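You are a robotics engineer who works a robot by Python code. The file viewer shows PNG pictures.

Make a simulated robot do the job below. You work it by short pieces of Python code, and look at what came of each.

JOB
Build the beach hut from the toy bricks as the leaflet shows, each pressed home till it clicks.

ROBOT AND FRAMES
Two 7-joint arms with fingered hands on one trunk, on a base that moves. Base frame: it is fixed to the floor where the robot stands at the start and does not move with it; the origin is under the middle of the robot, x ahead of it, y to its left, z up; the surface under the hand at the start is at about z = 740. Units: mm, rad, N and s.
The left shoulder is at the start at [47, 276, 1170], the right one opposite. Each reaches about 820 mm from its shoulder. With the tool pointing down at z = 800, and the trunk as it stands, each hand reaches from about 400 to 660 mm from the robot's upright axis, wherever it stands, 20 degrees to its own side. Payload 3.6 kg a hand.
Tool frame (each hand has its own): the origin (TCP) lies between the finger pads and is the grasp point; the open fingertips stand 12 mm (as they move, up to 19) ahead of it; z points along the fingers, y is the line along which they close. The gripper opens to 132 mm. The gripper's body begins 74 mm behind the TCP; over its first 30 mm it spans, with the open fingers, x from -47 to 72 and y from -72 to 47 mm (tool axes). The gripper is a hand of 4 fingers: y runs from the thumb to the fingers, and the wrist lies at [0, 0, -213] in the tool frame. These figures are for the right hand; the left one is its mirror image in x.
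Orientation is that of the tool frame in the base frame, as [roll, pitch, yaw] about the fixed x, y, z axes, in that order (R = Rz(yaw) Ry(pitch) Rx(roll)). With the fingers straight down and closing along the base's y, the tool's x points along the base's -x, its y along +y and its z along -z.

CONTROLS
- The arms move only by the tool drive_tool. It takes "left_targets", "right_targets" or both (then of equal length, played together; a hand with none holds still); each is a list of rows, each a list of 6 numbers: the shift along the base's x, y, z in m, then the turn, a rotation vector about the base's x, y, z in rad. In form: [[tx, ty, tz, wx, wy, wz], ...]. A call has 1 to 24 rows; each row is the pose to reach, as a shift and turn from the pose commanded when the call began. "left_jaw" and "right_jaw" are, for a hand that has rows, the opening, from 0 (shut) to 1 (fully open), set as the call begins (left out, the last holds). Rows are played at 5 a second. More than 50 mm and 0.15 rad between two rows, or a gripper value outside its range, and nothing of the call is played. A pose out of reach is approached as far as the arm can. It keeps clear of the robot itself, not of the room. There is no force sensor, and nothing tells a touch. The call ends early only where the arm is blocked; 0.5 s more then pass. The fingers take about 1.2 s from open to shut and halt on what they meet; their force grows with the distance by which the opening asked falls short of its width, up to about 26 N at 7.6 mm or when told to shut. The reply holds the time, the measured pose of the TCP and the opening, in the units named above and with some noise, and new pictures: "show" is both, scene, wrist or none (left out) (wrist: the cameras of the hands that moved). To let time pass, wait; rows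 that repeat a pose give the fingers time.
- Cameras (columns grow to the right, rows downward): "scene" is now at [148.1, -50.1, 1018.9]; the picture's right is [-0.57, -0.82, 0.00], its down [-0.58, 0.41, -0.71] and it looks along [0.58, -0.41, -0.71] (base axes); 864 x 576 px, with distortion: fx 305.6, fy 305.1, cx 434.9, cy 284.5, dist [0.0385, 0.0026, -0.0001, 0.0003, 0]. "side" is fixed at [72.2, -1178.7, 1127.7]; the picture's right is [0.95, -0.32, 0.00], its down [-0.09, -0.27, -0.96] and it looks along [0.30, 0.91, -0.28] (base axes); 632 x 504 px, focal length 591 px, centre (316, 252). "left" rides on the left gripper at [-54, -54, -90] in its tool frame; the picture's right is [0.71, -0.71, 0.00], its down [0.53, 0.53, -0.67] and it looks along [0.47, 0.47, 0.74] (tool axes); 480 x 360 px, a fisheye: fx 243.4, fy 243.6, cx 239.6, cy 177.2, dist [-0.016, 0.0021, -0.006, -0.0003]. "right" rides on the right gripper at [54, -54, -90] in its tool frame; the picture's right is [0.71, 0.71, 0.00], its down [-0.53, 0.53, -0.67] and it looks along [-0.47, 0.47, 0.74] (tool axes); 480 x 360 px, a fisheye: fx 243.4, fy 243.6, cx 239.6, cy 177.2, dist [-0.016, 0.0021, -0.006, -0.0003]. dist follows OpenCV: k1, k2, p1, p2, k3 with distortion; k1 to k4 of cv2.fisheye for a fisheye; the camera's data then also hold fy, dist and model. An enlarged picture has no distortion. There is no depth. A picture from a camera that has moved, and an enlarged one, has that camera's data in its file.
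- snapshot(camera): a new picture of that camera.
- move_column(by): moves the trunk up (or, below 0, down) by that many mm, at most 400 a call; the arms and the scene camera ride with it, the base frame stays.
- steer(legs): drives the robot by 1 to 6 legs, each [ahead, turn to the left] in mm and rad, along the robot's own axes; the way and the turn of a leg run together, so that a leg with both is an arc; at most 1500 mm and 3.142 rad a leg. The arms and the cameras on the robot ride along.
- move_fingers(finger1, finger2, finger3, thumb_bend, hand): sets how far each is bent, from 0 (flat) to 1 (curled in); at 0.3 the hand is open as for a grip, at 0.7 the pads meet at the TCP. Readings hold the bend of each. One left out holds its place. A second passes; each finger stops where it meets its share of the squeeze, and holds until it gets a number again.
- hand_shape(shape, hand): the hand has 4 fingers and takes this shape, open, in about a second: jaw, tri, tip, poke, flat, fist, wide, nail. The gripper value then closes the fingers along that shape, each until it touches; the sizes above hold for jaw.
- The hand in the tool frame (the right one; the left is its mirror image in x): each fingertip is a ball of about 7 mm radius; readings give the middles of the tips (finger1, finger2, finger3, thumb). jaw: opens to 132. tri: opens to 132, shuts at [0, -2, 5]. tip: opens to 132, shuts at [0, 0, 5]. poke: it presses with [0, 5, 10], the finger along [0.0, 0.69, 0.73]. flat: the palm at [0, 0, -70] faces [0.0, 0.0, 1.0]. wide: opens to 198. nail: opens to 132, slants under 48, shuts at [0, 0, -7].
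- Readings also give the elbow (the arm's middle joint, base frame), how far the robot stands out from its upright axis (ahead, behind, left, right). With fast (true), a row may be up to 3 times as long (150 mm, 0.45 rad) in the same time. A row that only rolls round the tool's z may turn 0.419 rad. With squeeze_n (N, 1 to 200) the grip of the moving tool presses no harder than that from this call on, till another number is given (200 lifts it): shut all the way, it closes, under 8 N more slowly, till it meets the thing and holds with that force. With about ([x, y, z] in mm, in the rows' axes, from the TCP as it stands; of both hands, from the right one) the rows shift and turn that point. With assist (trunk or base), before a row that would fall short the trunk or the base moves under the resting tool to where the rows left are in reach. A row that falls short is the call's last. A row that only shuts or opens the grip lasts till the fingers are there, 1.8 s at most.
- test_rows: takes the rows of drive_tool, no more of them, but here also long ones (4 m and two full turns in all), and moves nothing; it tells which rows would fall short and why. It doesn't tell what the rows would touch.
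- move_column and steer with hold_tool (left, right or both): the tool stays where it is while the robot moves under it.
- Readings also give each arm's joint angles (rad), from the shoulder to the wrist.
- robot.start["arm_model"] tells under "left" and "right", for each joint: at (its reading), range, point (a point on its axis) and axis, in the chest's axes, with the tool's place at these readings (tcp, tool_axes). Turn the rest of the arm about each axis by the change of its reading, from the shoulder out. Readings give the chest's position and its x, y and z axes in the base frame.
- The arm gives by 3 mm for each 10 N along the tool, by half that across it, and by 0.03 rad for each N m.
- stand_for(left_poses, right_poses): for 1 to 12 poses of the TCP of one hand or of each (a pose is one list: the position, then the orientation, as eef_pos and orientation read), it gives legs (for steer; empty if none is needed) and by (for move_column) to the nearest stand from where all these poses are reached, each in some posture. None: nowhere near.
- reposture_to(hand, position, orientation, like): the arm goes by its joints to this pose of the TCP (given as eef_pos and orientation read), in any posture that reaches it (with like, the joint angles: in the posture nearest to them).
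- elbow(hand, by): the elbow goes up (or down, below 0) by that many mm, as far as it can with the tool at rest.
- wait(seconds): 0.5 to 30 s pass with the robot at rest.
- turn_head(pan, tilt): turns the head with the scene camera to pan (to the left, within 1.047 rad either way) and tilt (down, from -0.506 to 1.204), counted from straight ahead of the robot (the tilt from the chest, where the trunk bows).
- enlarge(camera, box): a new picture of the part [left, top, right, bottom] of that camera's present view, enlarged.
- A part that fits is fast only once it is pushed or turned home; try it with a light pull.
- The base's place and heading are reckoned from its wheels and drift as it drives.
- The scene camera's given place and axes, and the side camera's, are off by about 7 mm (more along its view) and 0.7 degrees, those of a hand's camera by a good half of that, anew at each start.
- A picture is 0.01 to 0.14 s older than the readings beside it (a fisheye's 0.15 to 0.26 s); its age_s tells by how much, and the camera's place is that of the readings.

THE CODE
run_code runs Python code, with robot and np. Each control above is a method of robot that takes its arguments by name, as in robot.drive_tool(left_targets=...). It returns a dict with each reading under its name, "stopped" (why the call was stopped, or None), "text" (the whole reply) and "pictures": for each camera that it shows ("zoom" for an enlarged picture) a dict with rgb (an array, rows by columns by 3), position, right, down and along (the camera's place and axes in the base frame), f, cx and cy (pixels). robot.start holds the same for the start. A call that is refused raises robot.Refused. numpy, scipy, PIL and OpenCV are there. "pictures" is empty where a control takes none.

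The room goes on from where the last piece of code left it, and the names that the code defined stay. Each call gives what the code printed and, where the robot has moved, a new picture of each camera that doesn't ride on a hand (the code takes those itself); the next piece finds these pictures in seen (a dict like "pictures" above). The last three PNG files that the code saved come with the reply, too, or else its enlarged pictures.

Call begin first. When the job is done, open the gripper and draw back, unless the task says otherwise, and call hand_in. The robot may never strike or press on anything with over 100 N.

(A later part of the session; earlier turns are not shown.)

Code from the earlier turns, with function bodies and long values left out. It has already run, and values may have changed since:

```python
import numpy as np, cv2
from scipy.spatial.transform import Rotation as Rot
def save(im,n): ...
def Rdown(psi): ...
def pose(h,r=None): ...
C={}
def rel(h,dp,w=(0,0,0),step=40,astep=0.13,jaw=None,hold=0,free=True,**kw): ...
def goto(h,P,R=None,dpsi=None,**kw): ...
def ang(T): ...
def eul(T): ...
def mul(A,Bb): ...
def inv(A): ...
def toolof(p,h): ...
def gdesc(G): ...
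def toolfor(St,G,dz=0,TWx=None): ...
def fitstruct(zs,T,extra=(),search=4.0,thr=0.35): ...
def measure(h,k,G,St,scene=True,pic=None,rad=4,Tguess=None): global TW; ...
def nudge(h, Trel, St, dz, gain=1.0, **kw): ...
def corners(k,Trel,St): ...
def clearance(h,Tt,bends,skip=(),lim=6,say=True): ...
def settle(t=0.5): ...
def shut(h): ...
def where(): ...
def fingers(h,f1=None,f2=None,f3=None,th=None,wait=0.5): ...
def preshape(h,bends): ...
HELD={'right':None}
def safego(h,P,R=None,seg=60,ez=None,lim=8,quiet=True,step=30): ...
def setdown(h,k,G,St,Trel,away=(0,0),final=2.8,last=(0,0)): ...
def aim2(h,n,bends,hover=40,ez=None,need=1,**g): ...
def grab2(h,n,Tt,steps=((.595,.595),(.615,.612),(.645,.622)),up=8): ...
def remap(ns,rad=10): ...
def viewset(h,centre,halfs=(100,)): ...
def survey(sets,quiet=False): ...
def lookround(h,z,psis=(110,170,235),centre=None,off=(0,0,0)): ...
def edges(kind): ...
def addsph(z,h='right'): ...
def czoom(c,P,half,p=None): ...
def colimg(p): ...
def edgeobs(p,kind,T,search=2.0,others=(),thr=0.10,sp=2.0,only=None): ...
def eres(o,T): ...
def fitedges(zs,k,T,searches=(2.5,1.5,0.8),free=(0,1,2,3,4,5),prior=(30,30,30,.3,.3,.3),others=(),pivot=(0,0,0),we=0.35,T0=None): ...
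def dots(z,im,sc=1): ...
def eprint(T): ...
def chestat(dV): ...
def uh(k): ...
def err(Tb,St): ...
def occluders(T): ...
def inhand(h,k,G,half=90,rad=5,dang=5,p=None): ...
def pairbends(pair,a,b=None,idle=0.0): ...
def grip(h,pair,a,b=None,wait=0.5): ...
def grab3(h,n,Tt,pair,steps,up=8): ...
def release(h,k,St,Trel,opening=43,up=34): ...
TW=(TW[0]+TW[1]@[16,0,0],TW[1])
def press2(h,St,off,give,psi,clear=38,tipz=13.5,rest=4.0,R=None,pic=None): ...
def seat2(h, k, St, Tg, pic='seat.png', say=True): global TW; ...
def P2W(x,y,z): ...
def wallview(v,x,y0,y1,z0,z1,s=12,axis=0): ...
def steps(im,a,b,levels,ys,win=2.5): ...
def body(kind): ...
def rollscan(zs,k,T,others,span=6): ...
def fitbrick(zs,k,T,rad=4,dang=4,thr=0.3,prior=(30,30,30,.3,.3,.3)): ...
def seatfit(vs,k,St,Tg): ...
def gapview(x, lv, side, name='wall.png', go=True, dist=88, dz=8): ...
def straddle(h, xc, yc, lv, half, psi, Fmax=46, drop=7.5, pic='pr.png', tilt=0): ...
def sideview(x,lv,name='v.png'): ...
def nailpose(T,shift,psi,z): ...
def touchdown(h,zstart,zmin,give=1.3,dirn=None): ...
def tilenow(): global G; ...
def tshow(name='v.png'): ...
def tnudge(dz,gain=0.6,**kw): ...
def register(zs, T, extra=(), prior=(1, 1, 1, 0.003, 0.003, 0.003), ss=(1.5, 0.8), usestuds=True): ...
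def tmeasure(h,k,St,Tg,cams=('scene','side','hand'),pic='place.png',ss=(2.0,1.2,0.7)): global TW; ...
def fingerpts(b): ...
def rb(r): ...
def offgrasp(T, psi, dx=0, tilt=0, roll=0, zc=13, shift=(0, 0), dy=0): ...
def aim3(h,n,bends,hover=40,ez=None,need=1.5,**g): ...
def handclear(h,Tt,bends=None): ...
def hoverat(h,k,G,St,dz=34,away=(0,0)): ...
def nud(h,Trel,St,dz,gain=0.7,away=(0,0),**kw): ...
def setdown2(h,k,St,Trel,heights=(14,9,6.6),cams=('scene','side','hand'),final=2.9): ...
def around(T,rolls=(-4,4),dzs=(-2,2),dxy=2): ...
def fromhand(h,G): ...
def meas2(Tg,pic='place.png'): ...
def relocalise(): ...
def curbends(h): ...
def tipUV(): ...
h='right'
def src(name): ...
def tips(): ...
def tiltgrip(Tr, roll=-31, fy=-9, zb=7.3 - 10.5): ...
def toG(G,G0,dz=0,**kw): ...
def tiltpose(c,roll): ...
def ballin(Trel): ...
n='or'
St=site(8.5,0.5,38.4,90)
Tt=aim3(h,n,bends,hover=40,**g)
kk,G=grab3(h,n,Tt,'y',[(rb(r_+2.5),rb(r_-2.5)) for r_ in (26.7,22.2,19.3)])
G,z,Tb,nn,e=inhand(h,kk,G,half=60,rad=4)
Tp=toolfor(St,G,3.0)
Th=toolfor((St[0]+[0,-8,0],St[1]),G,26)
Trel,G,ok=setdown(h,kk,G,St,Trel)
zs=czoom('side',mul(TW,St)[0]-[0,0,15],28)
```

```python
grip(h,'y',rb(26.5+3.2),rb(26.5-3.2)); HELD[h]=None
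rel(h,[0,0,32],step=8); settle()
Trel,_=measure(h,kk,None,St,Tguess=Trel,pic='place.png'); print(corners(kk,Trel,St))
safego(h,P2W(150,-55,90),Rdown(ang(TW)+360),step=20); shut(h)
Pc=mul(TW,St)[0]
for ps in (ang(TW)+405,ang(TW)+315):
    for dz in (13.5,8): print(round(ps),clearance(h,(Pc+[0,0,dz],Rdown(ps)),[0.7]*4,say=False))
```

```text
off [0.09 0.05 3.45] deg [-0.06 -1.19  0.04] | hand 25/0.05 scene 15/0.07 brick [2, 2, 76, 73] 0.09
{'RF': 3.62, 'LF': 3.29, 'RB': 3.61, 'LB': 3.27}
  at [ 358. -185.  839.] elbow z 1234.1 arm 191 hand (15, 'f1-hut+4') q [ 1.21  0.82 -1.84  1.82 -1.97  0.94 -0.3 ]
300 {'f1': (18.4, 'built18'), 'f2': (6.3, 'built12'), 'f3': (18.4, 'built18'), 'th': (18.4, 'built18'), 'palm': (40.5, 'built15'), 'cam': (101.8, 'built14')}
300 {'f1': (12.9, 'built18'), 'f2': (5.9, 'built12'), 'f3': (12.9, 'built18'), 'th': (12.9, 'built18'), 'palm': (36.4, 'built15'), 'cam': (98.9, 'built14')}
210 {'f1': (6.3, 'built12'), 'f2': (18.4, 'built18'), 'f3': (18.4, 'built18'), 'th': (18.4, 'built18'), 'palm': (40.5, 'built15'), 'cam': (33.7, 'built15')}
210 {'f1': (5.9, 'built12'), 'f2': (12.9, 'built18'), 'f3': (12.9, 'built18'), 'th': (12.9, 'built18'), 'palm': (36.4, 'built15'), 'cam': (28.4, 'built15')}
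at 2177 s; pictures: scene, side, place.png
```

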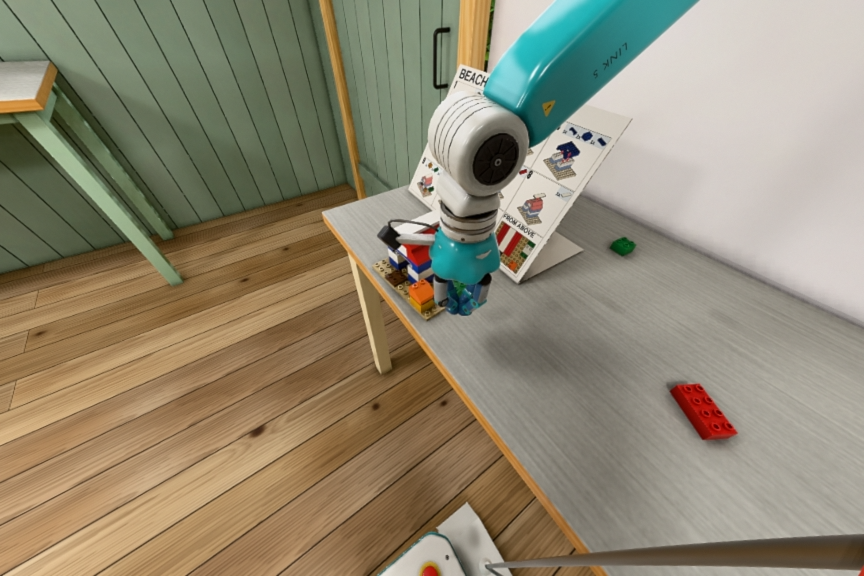

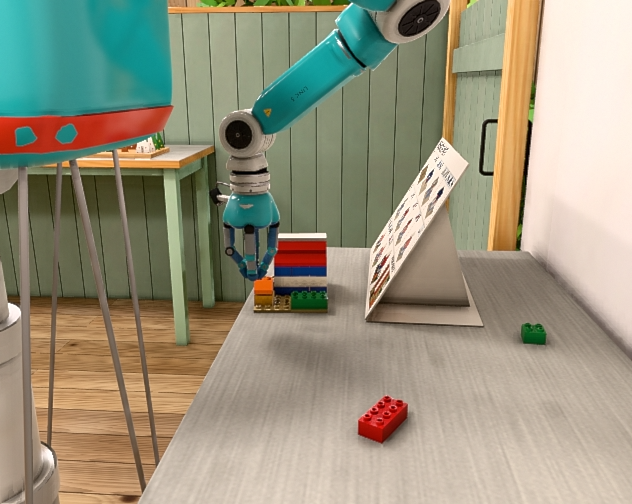

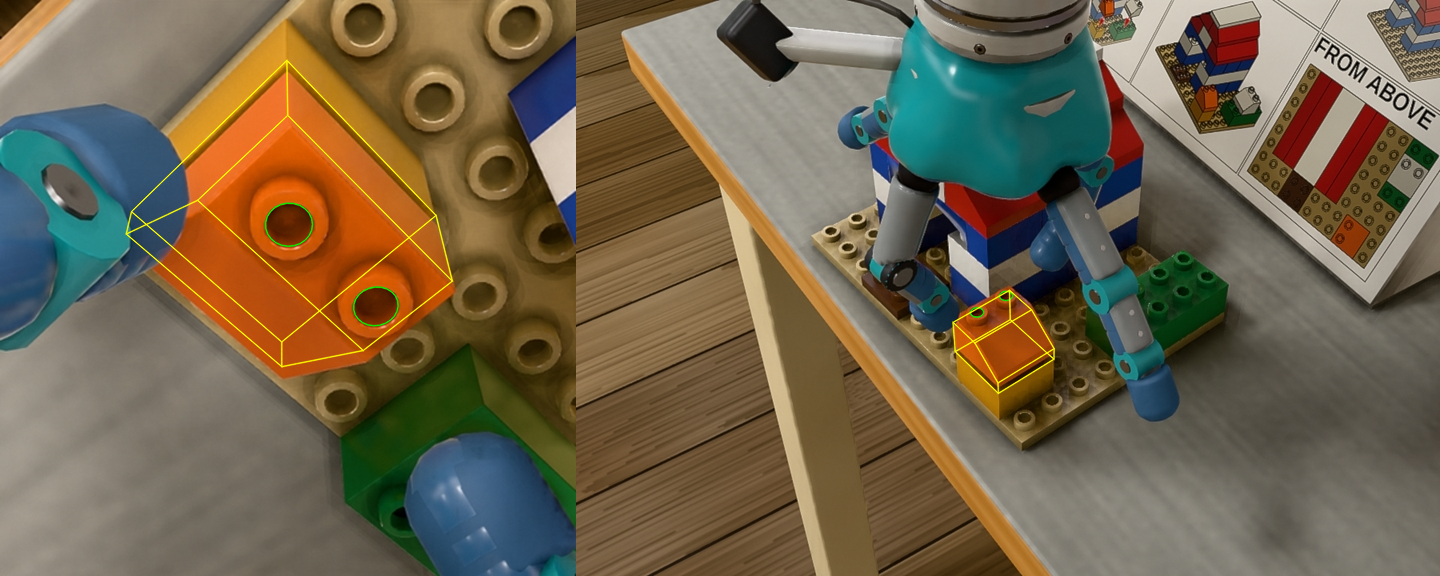

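```python
def tcpin(Pl,held):
    zs_=viewset(h,mul(TW,(np.array(Pl,float),np.eye(3)))[0]); Tp_,n2,e2=fitstruct(zs_,TW,held)
    b=mul(inv(Tp_),toolof(zs_[0],h)); return b[0],n2,e2
ps=ang(TW)+405
safego(h,C[h][0],Rdown(ps),step=20)
safego(h,Pc+[0,0,45],step=15); safego(h,Pc+[0,0,24]+TW[1]@[-0.8,0,0],step=8); settle()
b,n2,e2=tcpin(St[0]-[0,0,25],[(kk,Trel)]); cmd=(C[h][0]-TW[0])@TW[1]; print(b.round(2),n2,round(e2,2),'cmd',cmd.round(2),'read',((pose(h)[0]-TW[0])@TW[1]).round(2))
zs=czoom('side',mul(TW,St)[0],28); save(zs['rgb'],'v.png')
z=czoom('scene',mul(TW,St)[0],28); save(z['rgb'],'a.png')
```

```text
at [ 358. -185.  839.] elbow z 1254.2 arm 200 hand (103, 'f1-hut+4') q [ 1.3   0.79 -1.96  1.82 -1.93  0.85 -1.04]
  at [356. -91. 833.] elbow z 1238.9 arm 197 hand (25, 'f2-hut+4') q [ 1.28  0.65 -1.88  1.39 -1.62  0.86 -1.44]
  at [356. -90. 812.] elbow z 1222.1 arm 187 hand (13, 'f2-hut+4') q [ 1.24  0.62 -1.88  1.32 -1.63  0.84 -1.48]
[ 54.76 -47.43  61.73] 27 0.05 cmd [ 55.23 -47.95  62.36] read [ 55.64 -47.13  62.02]
at 2183 s; pictures: scene, side, v.png, a.png
```

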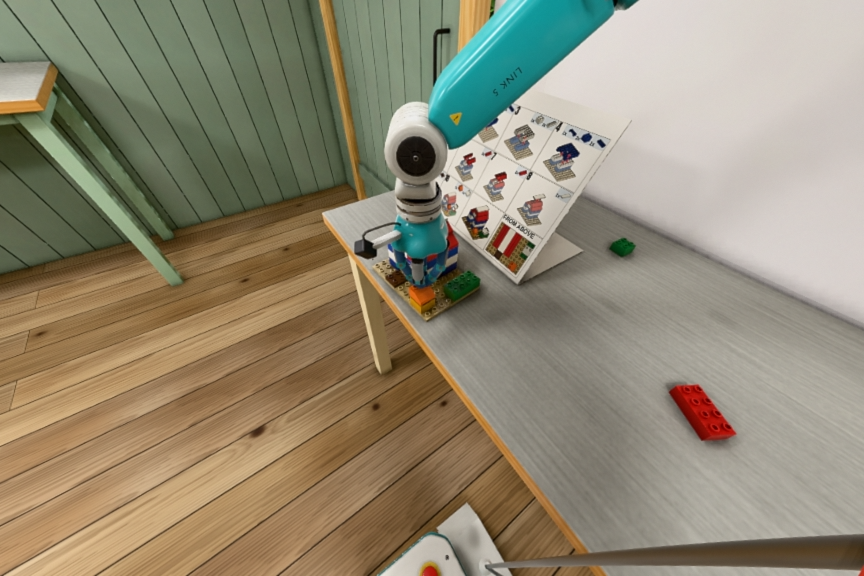

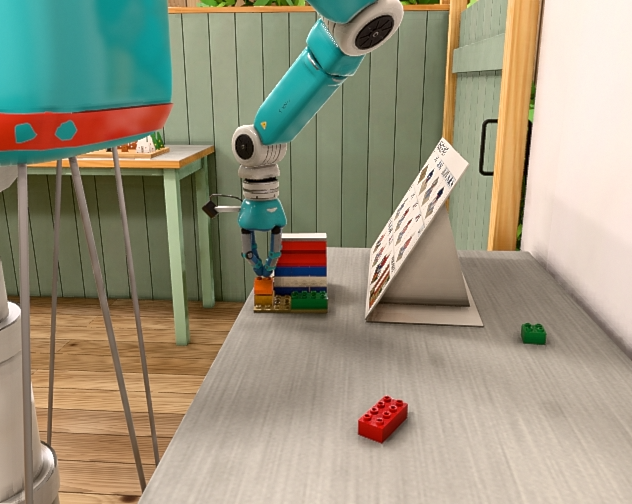

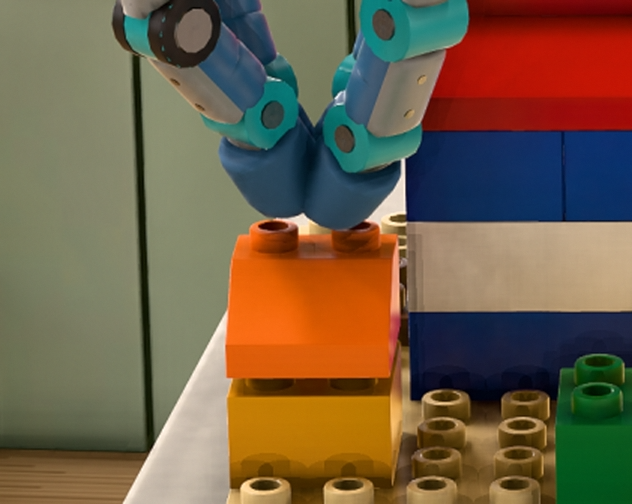

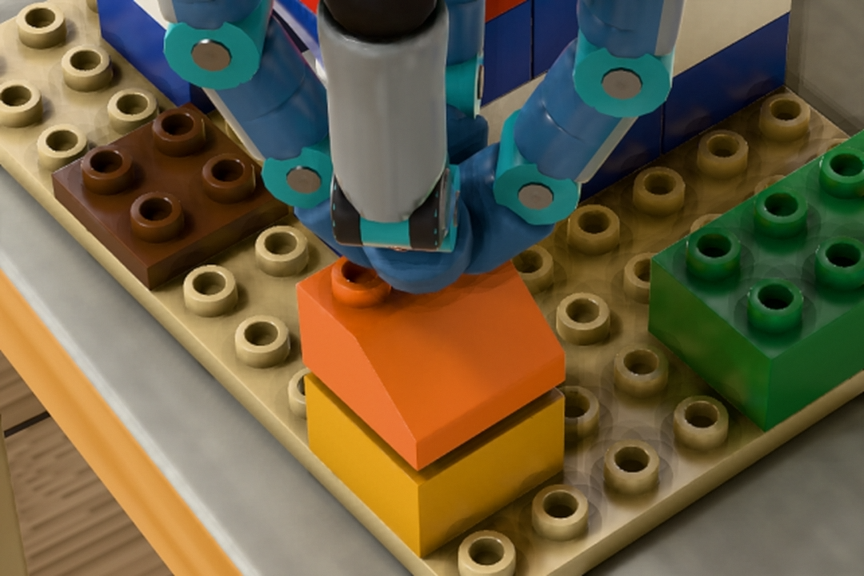

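```python
press2(h,St,(-0.3,-0.5),12,ps,clear=28,rest=3.5)
zs=czoom('side',mul(TW,St)[0]-[0,0,15],22); save(zs['rgb'],'v.png')
z=czoom('scene',mul(TW,St)[0]-[0,0,15],22); save(z['rgb'],'a.png')
z=czoom(h,mul(TW,St)[0]-[0,0,20]+TW[1]@[0,-16,0],40); save(z['rgb'],'b.png')
```

```text
press (-0.3, -0.5) tcp over studs by give [(0, 15.6), (4, 13.5), (8, 13.8), (12, 13.4)] side [-1.1  0.6]
at 2190 s; pictures: scene, side, v.png, a.png, b.png
```

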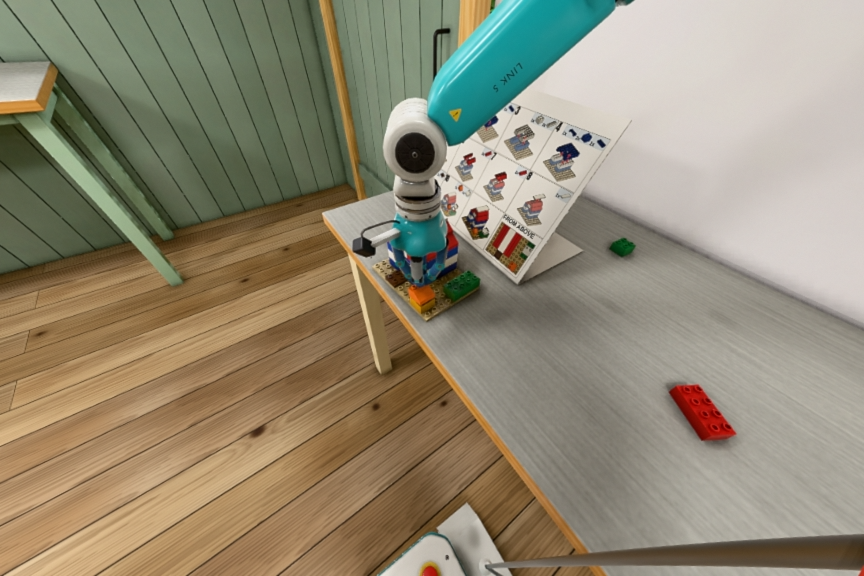

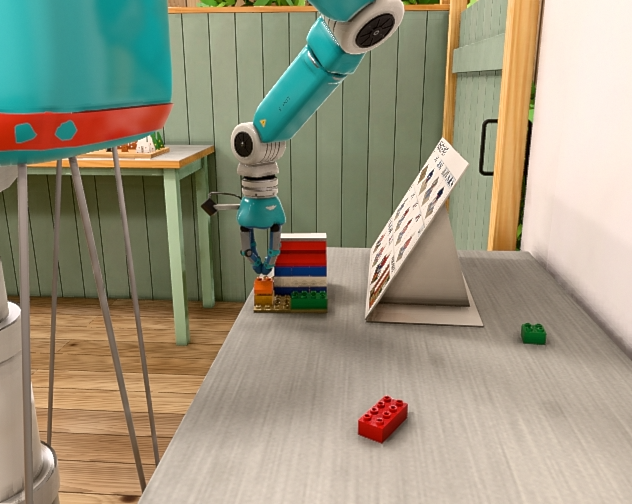

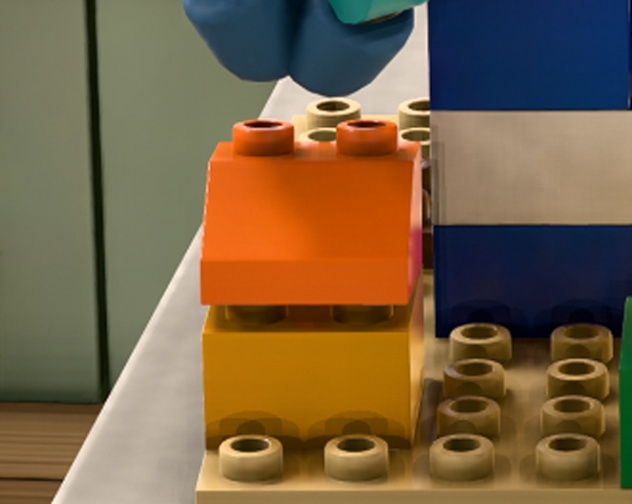

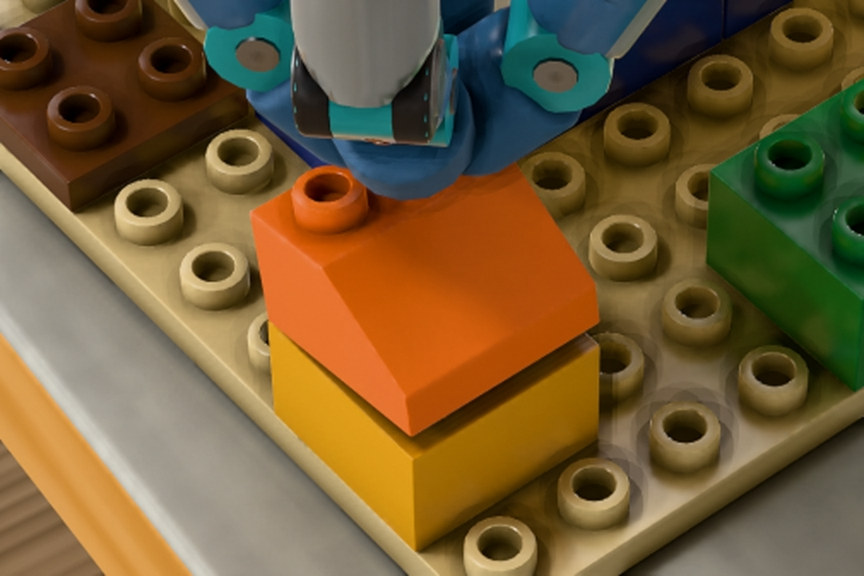

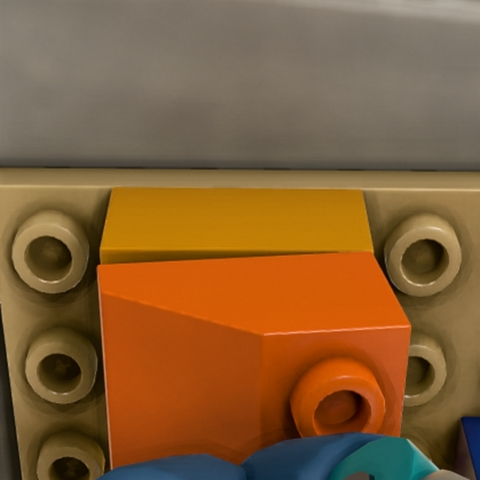

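```python
print(src('straddle')[1] if src('straddle') else None)
print(src('edges')); 
safego(h,C[h][0]+[0,0,20],step=10); safego(h,P2W(165,-55,100),step=20); safego(h,C[h][0],Rdown(ang(TW)+360))
Tg=(St[0]+[-2,0,1.8],Rot.from_euler('y',-6.5,degrees=True).as_matrix()@St[1])
Trel=tmeasure(h,kk,St,Tg,cams=('scene','side'))
```

```text
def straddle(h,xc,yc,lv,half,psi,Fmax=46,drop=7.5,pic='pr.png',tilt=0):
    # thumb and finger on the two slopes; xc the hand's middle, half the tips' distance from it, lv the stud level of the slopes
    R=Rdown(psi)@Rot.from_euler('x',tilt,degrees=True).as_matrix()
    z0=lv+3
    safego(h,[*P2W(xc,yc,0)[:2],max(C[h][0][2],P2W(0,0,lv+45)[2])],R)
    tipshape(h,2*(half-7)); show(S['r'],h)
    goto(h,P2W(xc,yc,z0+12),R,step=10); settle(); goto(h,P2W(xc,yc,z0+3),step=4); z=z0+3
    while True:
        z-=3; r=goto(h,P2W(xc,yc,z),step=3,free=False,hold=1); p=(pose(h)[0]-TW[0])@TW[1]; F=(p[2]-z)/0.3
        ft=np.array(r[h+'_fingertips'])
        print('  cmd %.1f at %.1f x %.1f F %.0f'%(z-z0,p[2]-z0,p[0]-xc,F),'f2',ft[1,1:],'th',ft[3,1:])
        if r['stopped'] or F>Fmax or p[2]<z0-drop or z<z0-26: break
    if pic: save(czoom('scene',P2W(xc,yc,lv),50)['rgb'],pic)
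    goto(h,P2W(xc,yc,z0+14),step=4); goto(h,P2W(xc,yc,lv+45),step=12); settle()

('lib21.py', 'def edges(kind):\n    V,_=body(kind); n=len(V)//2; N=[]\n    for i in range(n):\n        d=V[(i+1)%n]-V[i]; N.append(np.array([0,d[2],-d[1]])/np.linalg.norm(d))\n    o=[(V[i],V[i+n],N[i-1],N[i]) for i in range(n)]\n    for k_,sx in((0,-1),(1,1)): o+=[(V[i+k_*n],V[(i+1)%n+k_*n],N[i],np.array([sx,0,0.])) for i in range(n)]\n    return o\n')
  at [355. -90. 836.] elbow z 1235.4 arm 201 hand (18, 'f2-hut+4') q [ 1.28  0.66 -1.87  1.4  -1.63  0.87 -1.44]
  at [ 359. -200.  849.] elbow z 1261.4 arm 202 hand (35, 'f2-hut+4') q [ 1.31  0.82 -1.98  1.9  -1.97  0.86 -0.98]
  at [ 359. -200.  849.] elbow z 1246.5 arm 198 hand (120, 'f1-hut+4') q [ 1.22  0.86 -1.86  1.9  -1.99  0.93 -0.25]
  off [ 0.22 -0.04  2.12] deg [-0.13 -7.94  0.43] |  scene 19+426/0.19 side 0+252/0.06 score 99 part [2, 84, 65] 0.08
at 2195 s; pictures: scene, side, place.png
```

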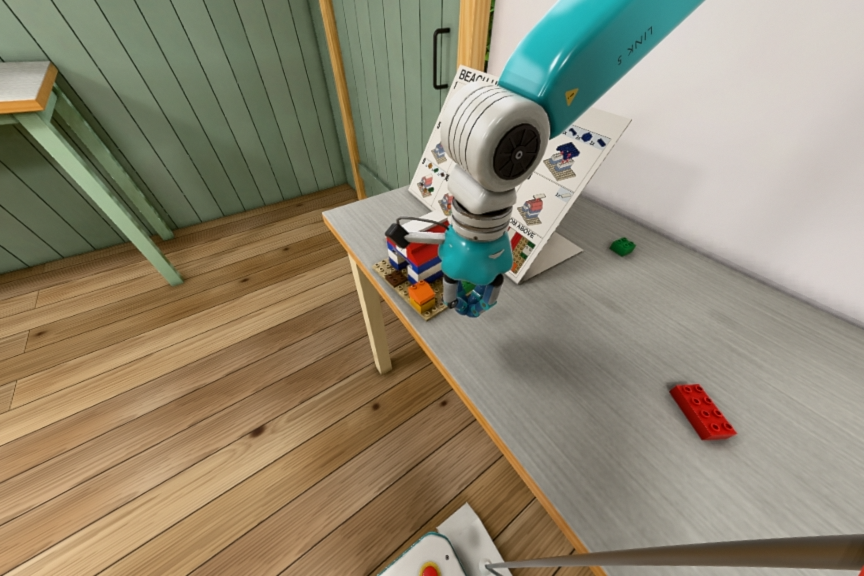

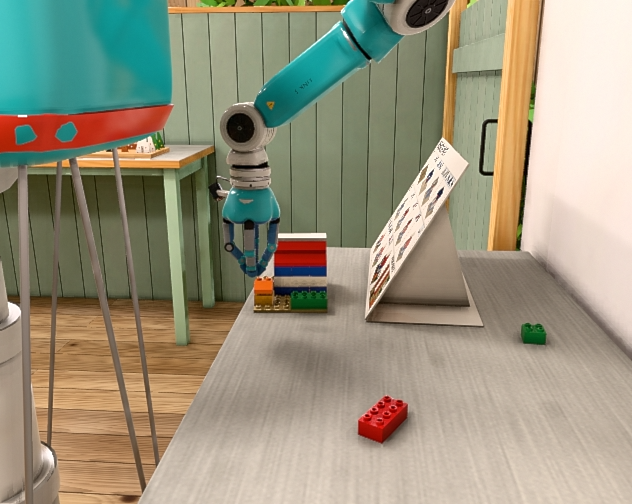

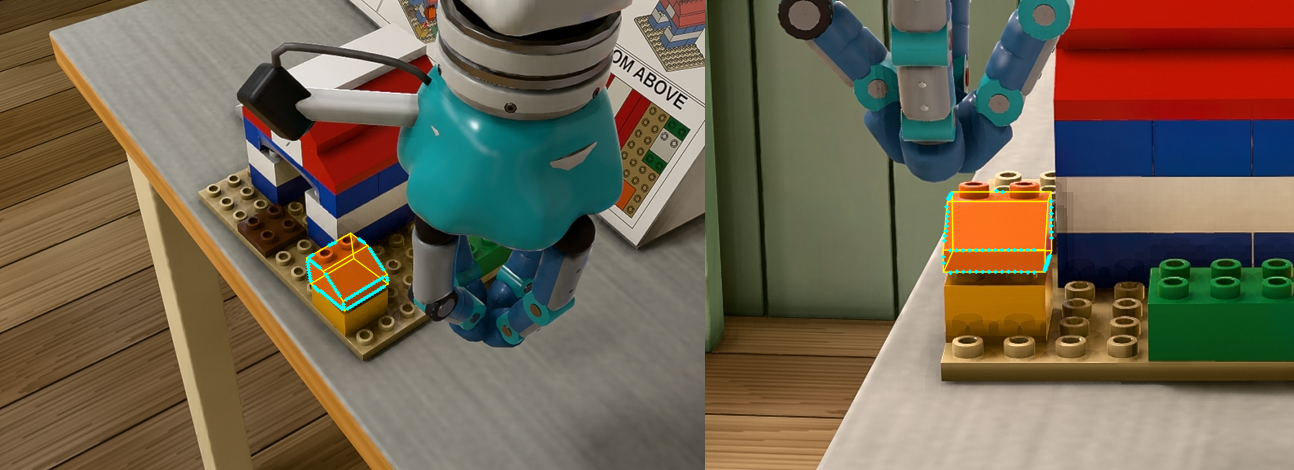

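```python
print(body('s2')[0][:5])
relocalise()
fingers(h,0.3,0.3,0.3,0.3)
bends=[rb(23),0.0,rb(23),0.0]; preshape(h,bends)
Rv=Rdown(ang(TW)+360)
# underside of the slope at z=19.2-3.85
zb=19.2-3.85
def ballpose(x,y,z,tilt=0):
    R=Rv@Rot.from_euler('y',tilt,degrees=True).as_matrix(); return (P2W(x,y,z)-R@[0,0,5.2],R)
for tl in (0,5,10):
    Tq=ballpose(52.5,-49,zb+15,tl); print(tl,clearance(h,Tq,bends,say=False), ((Tq[0]+Tq[1]@[20,0,5.2]-TW[0])@TW[1]).round(1))
Tq=ballpose(52.5,-52,zb+45); safego(h,Tq[0]+TW[1]@[50,0,0],Tq[1],step=15); safego(h,Tq[0],Tq[1],step=12); settle()
Trel,_=measure(h,kk,None,St,Tguess=Tg,pic='place.png'); print(corners(kk,Trel,St))
```

```text
[[-15.8  -15.83 -23.05]
 [-15.8   15.83 -23.05]
 [-15.8   15.83  -3.85]
 [-15.8    0.    -3.85]
 [-15.8  -15.83 -16.05]]
  drift at plate [-0.3 -0.2  0. ] -0.05 18 0.06 z 750.2
base UV [ 126. -548.] heading 88.1
0 {'f1': (8.2, 'built12'), 'f2': (20.7, 'built12'), 'f3': (6.3, 'built18'), 'th': (62.7, 'built12'), 'palm': (28.0, 'built15'), 'cam': (65.1, 'built15')} [ 32.5 -49.   30.4]
5 {'f1': (8.2, 'built12'), 'f2': (21.9, 'built16'), 'f3': (4.5, 'built18'), 'th': (65.6, 'built12'), 'palm': (35.7, 'built14'), 'cam': (67.8, 'built15')} [ 32.6 -49.   32.1]
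10 {'f1': (8.3, 'built12'), 'f2': (21.4, 'built16'), 'f3': (2.4, 'built18'), 'th': (68.8, 'built12'), 'palm': (42.0, 'built14'), 'cam': (71.2, 'built15')} [ 32.8 -49.   33.8]
  at [ 356. -138.  815.] elbow z 1215.1 arm 186 hand (38, 'f1-hut+4') q [ 1.18  0.72 -1.83  1.56 -1.84  0.89 -0.49]
  at [351. -87. 815.] elbow z 1205.5 arm 191 hand (16, 'f1-hut+4') q [ 1.19  0.63 -1.77  1.33 -1.7   0.92 -0.69]
  off [0.07 0.2  2.09] deg [ 0.07 -7.52  0.13] | hand 30/0.06 scene 21/0.05 brick [2, 2, 41, 68] 0.06
{'RF': 2.92, 'LF': 0.83, 'RB': 2.94, 'LB': 0.84}
at 2203 s; pictures: scene, side, place.png
```

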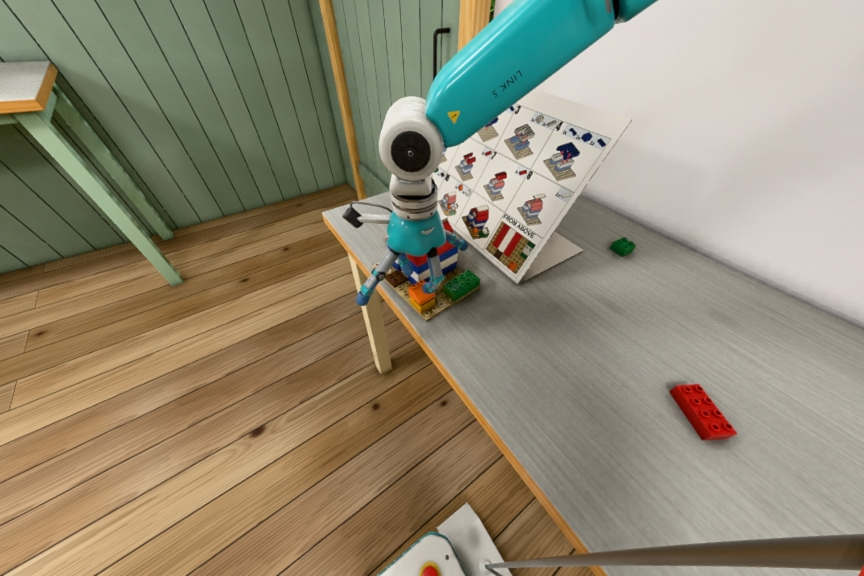

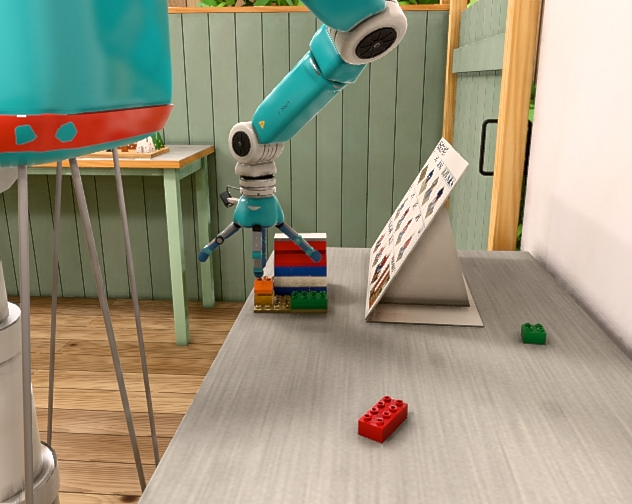

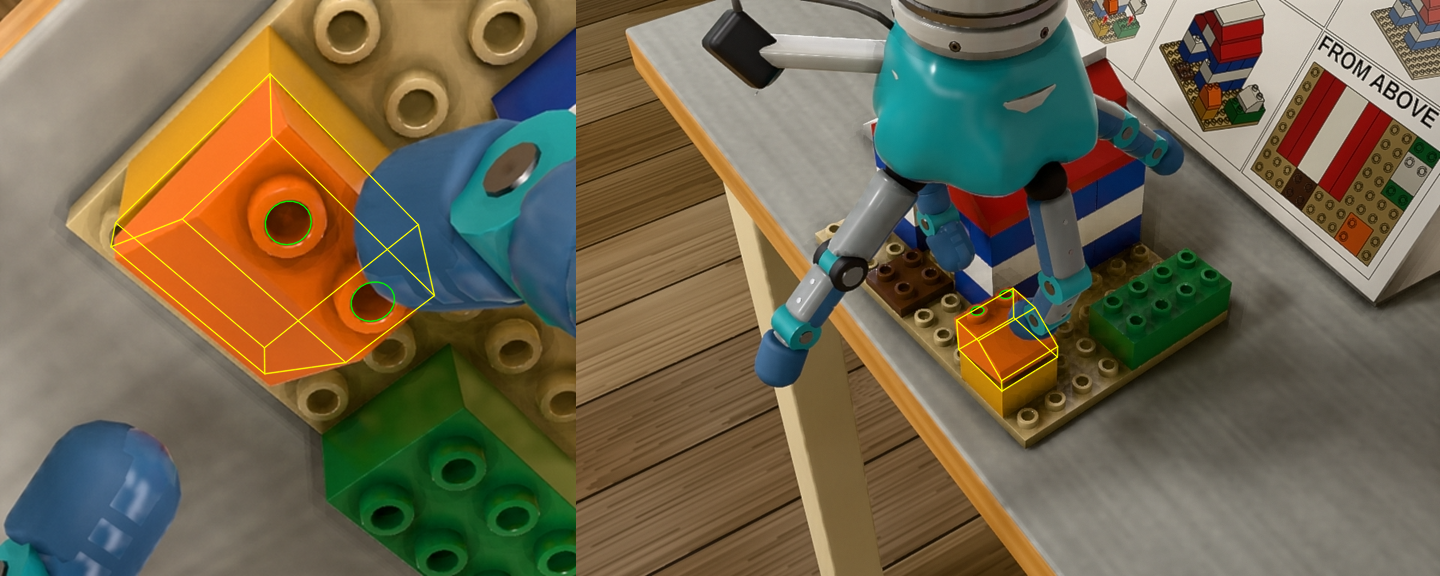

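```python
def pinfo():
    Tq=pose(h); c=((Tq[0]+Tq[1]@[0,0,5.2]-TW[0])@TW[1]); cc=((C[h][0]+C[h][1]@[0,0,5.2]-TW[0])@TW[1]); return (c-[0,0,zb]).round(1),round((c[2]-cc[2])/0.3)
r=grip(h,'x',rb(22)); print(tips())
Tq=ballpose(51,-48.3,zb+19.5,-6); print(clearance(h,Tq,[rb(22),0,rb(22),0],say=False))
safego(h,Tq[0]+[0,0,18],Tq[1],step=8); settle()
b,n2,e2=tcpin(St[0]-[0,0,25],[(kk,Trel)]); cmd=(C[h][0]-TW[0])@TW[1]; print('hand cam - cmd',(b-cmd).round(2),n2,round(e2,2))
e_=TW[1]@((b-cmd)*[0.7,0.7,0.7]) if n2>10 else np.zeros(3)
goto(h,Tq[0]-e_,step=4); settle(); print(pinfo())
ims=[czoom('scene',mul(TW,St)[0]-[0,0,10],26)['rgb'][60:520,230:680]]
r=grip(h,'x',rb(17.5)); print(pinfo(),tips())
ims.append(czoom('scene',mul(TW,St)[0]-[0,0,10],26)['rgb'][60:520,230:680])
r=grip(h,'x',rb(14)); print(pinfo(),tips())
ims.append(czoom('scene',mul(TW,St)[0]-[0,0,10],26)['rgb'][60:520,230:680])
save(np.hstack(ims),'a.png')
z=czoom(h,mul(TW,St)[0]-[0,0,10],60); save(z['rgb'],'b.png')
```

```text
[[22.9, -0.1, 5.7], [-23.5, 0.0, 5.4]]
{'f1': (7.4, 'built12'), 'f2': (15.4, 'built12'), 'f3': (10.8, 'built18'), 'th': (58.3, 'built14'), 'palm': (20.7, 'built15'), 'cam': (62.4, 'built15')}
  at [355. -85. 808.] elbow z 1195.4 arm 187 hand (11, 'f1-hut+4') q [ 1.17  0.56 -1.74  1.16 -1.55  1.01 -0.87]
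hand cam - cmd [ 0.71 -1.21  0.48] 32 0.06
(array([ 49.6, -47.7,  18.4]), -2)
(array([ 49.3, -47.5,  19. ]), 0) [[16.7, 0.3, 4.2], [-17.9, 0.0, 2.9]]
(array([ 49.1, -48.7,  19. ]), 0) [[16.4, -0.2, 6.8], [-19.2, 0.4, 8.2]]
at 2211 s; pictures: scene, side, a.png, b.png
```

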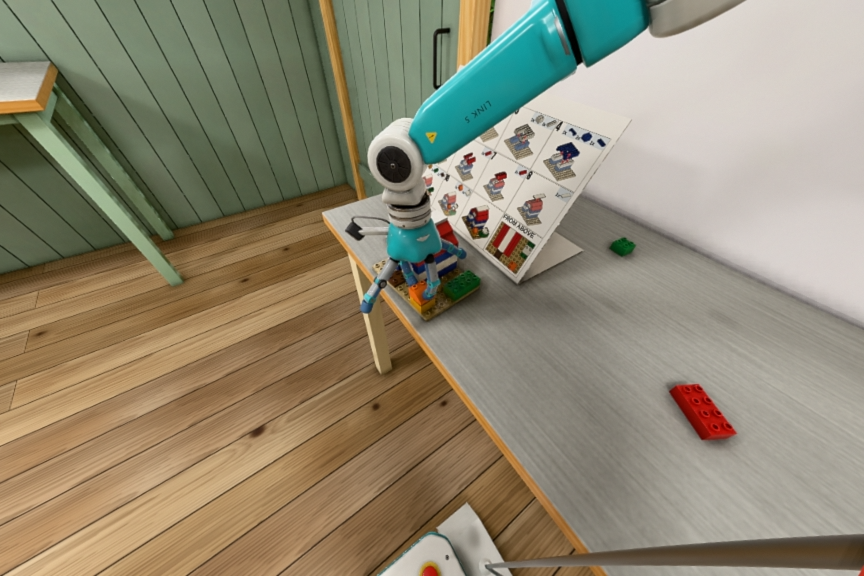

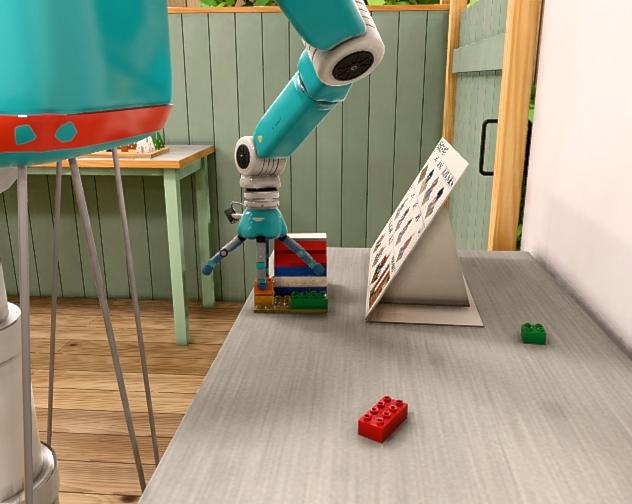

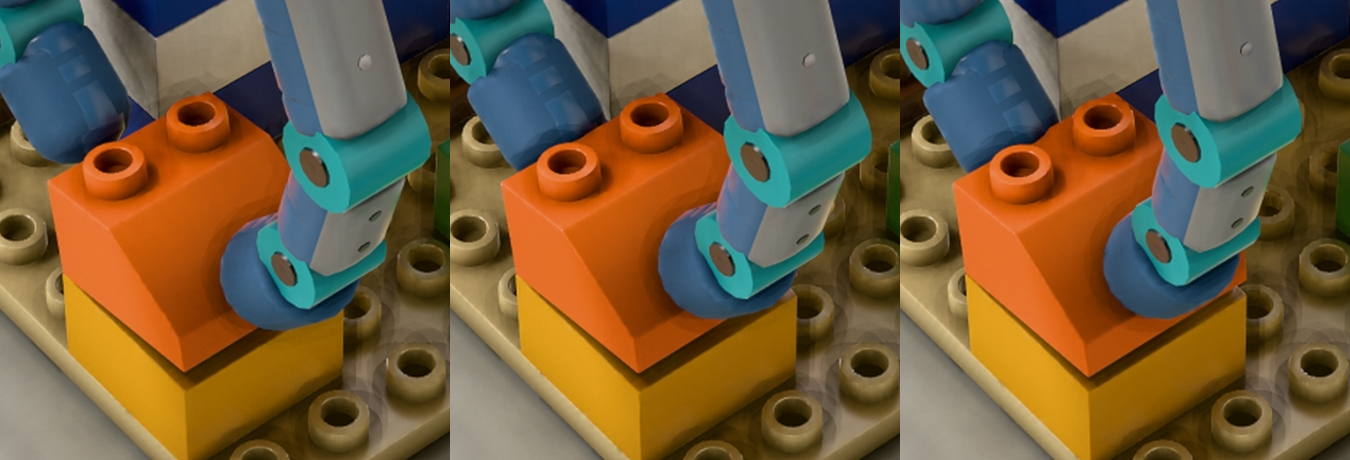

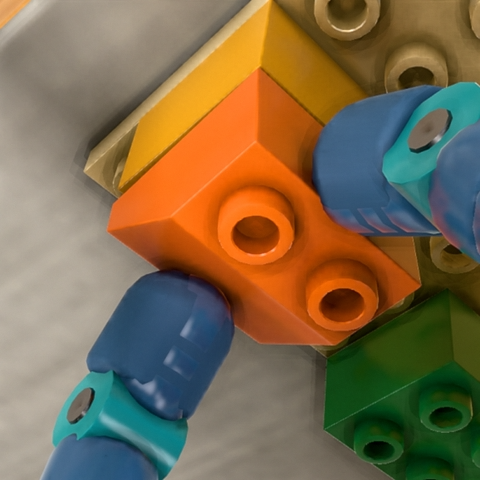

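```python
ims=[]
for i in range(5):
    r=rel(h,TW[1]@[0.5,0,-2.5],step=2.5,free=False,hold=2); c,F=pinfo(); print(i,c,F,tips(),r['stopped'])
    ims.append(czoom('scene',mul(TW,St)[0]-[0,0,10],26)['rgb'][60:520,260:640])
    if r['stopped'] or F>28 or c[2]<11: break
save(np.hstack(ims),'a.png')
z=czoom(h,mul(TW,St)[0]-[0,0,10],60); save(z['rgb'],'b.png')
zs=czoom('side',mul(TW,St)[0]-[0,0,15],22); save(zs['rgb'],'v.png')
```

```text
0 [ 50.8 -48.3  18.3] 6 [[15.0, 0.0, 5.9], [-19.2, 0.4, 8.2]] None
1 [ 51.8 -48.2  16.8] 9 [[13.9, 0.1, 5.1], [-19.2, 0.4, 8.2]] None
2 [ 52.4 -47.3  14.9] 11 [[17.3, -0.9, 5.1], [-16.5, 0.1, 7.1]] None
3 [ 52.8 -47.4  16.7] 26 [[15.6, -0.1, 6.0], [-18.6, -0.4, 6.7]] None
4 [ 52.8 -48.1  15.8] 31 [[17.3, 0.0, 6.1], [-18.6, -0.4, 6.7]] None
at 2216 s; pictures: scene, side, a.png, b.png, v.png
```

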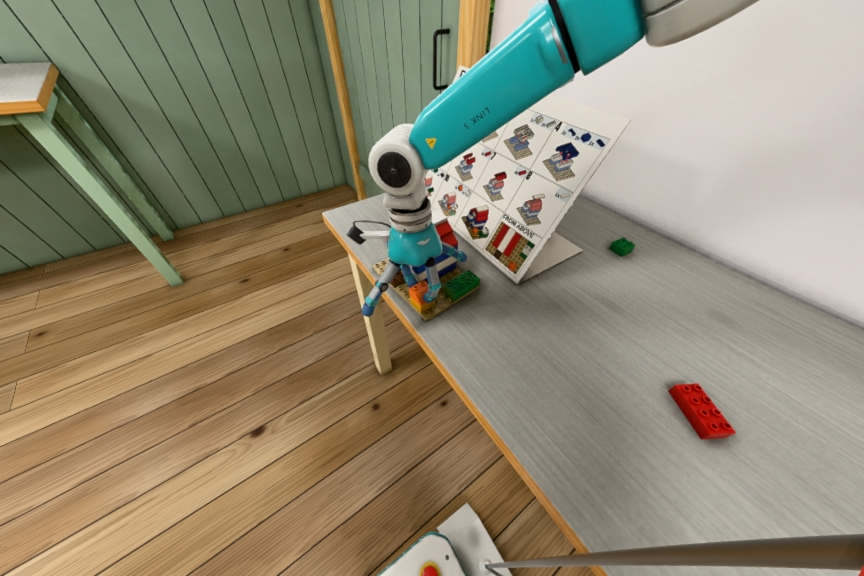

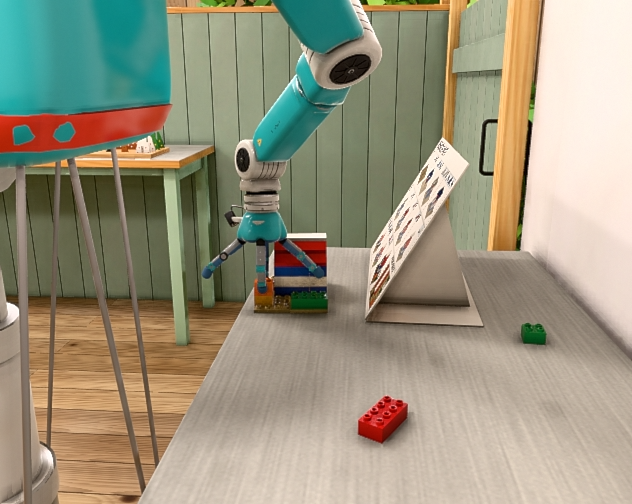

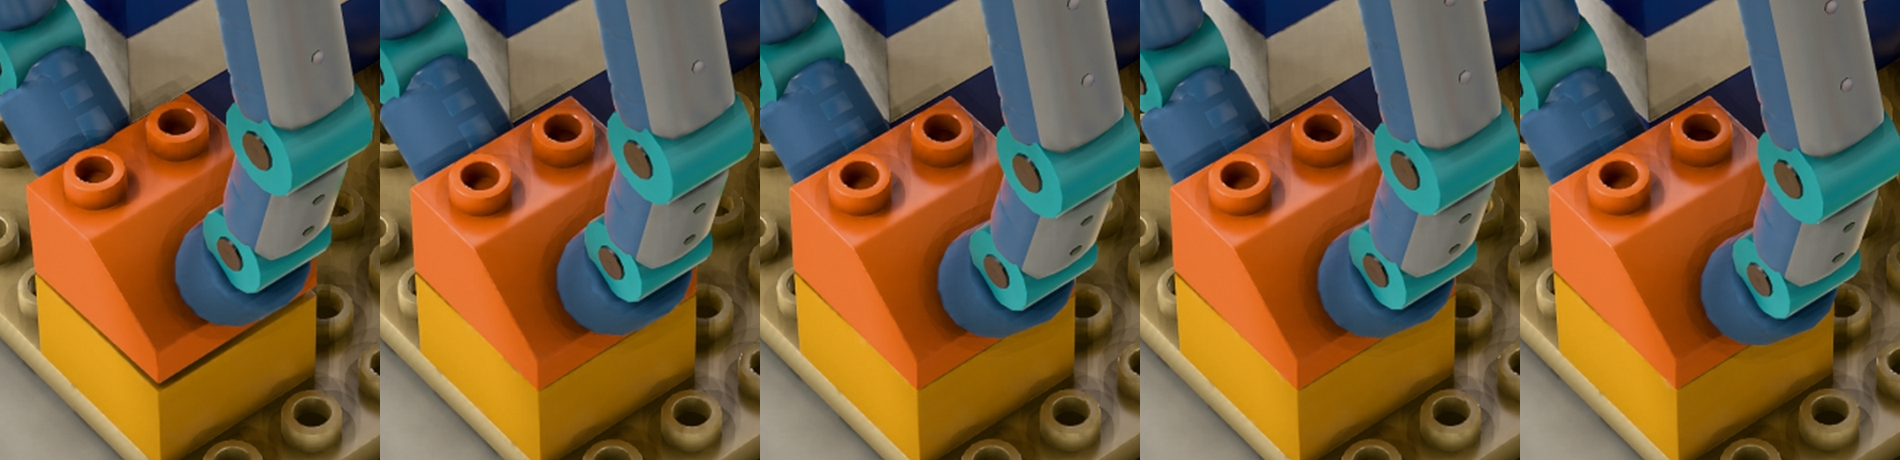

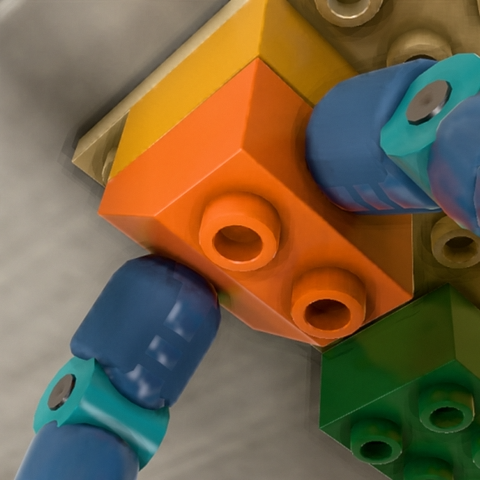

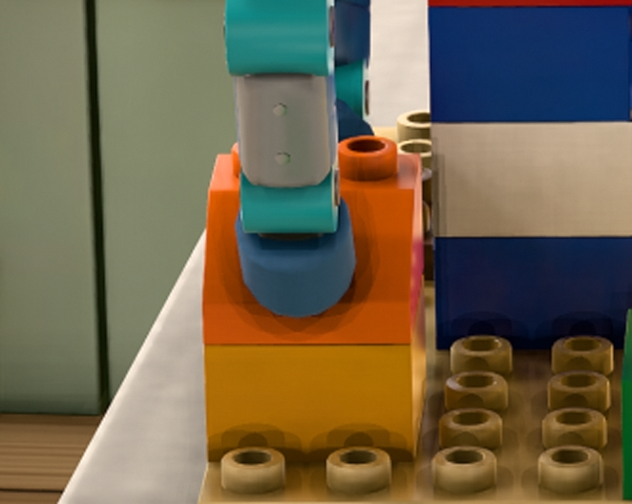

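```python
rel(h,[0,0,9],step=3,free=False,hold=1); print(pinfo())
grip(h,'x',rb(25)); rel(h,[0,0,28],step=7); grip(h,'x',rb(34)); settle()
Trel,_=measure(h,kk,None,St,Tguess=St,pic='place.png'); print(corners(kk,Trel,St))
z=czoom(h,mul(TW,St)[0]-[0,0,15],45); save(cv2.resize(z['rgb'],None,fx=1.6,fy=1.6,interpolation=cv2.INTER_CUBIC),'b.png')
zs=czoom('side',mul(TW,St)[0]-[0,0,15],22); save(zs['rgb'],'v.png')
```

```text
(array([ 53.7, -48.4,  16. ]), 2)
  off [-0.31  0.11  0.32] deg [-0.    2.44  0.35] | hand 26/0.04 scene 22/0.05 brick [2, 2, 78, 75] 0.15
{'RF': -0.05, 'LF': 0.63, 'RB': -0.05, 'LB': 0.64}
at 2222 s; pictures: scene, side, place.png, b.png, v.png
```

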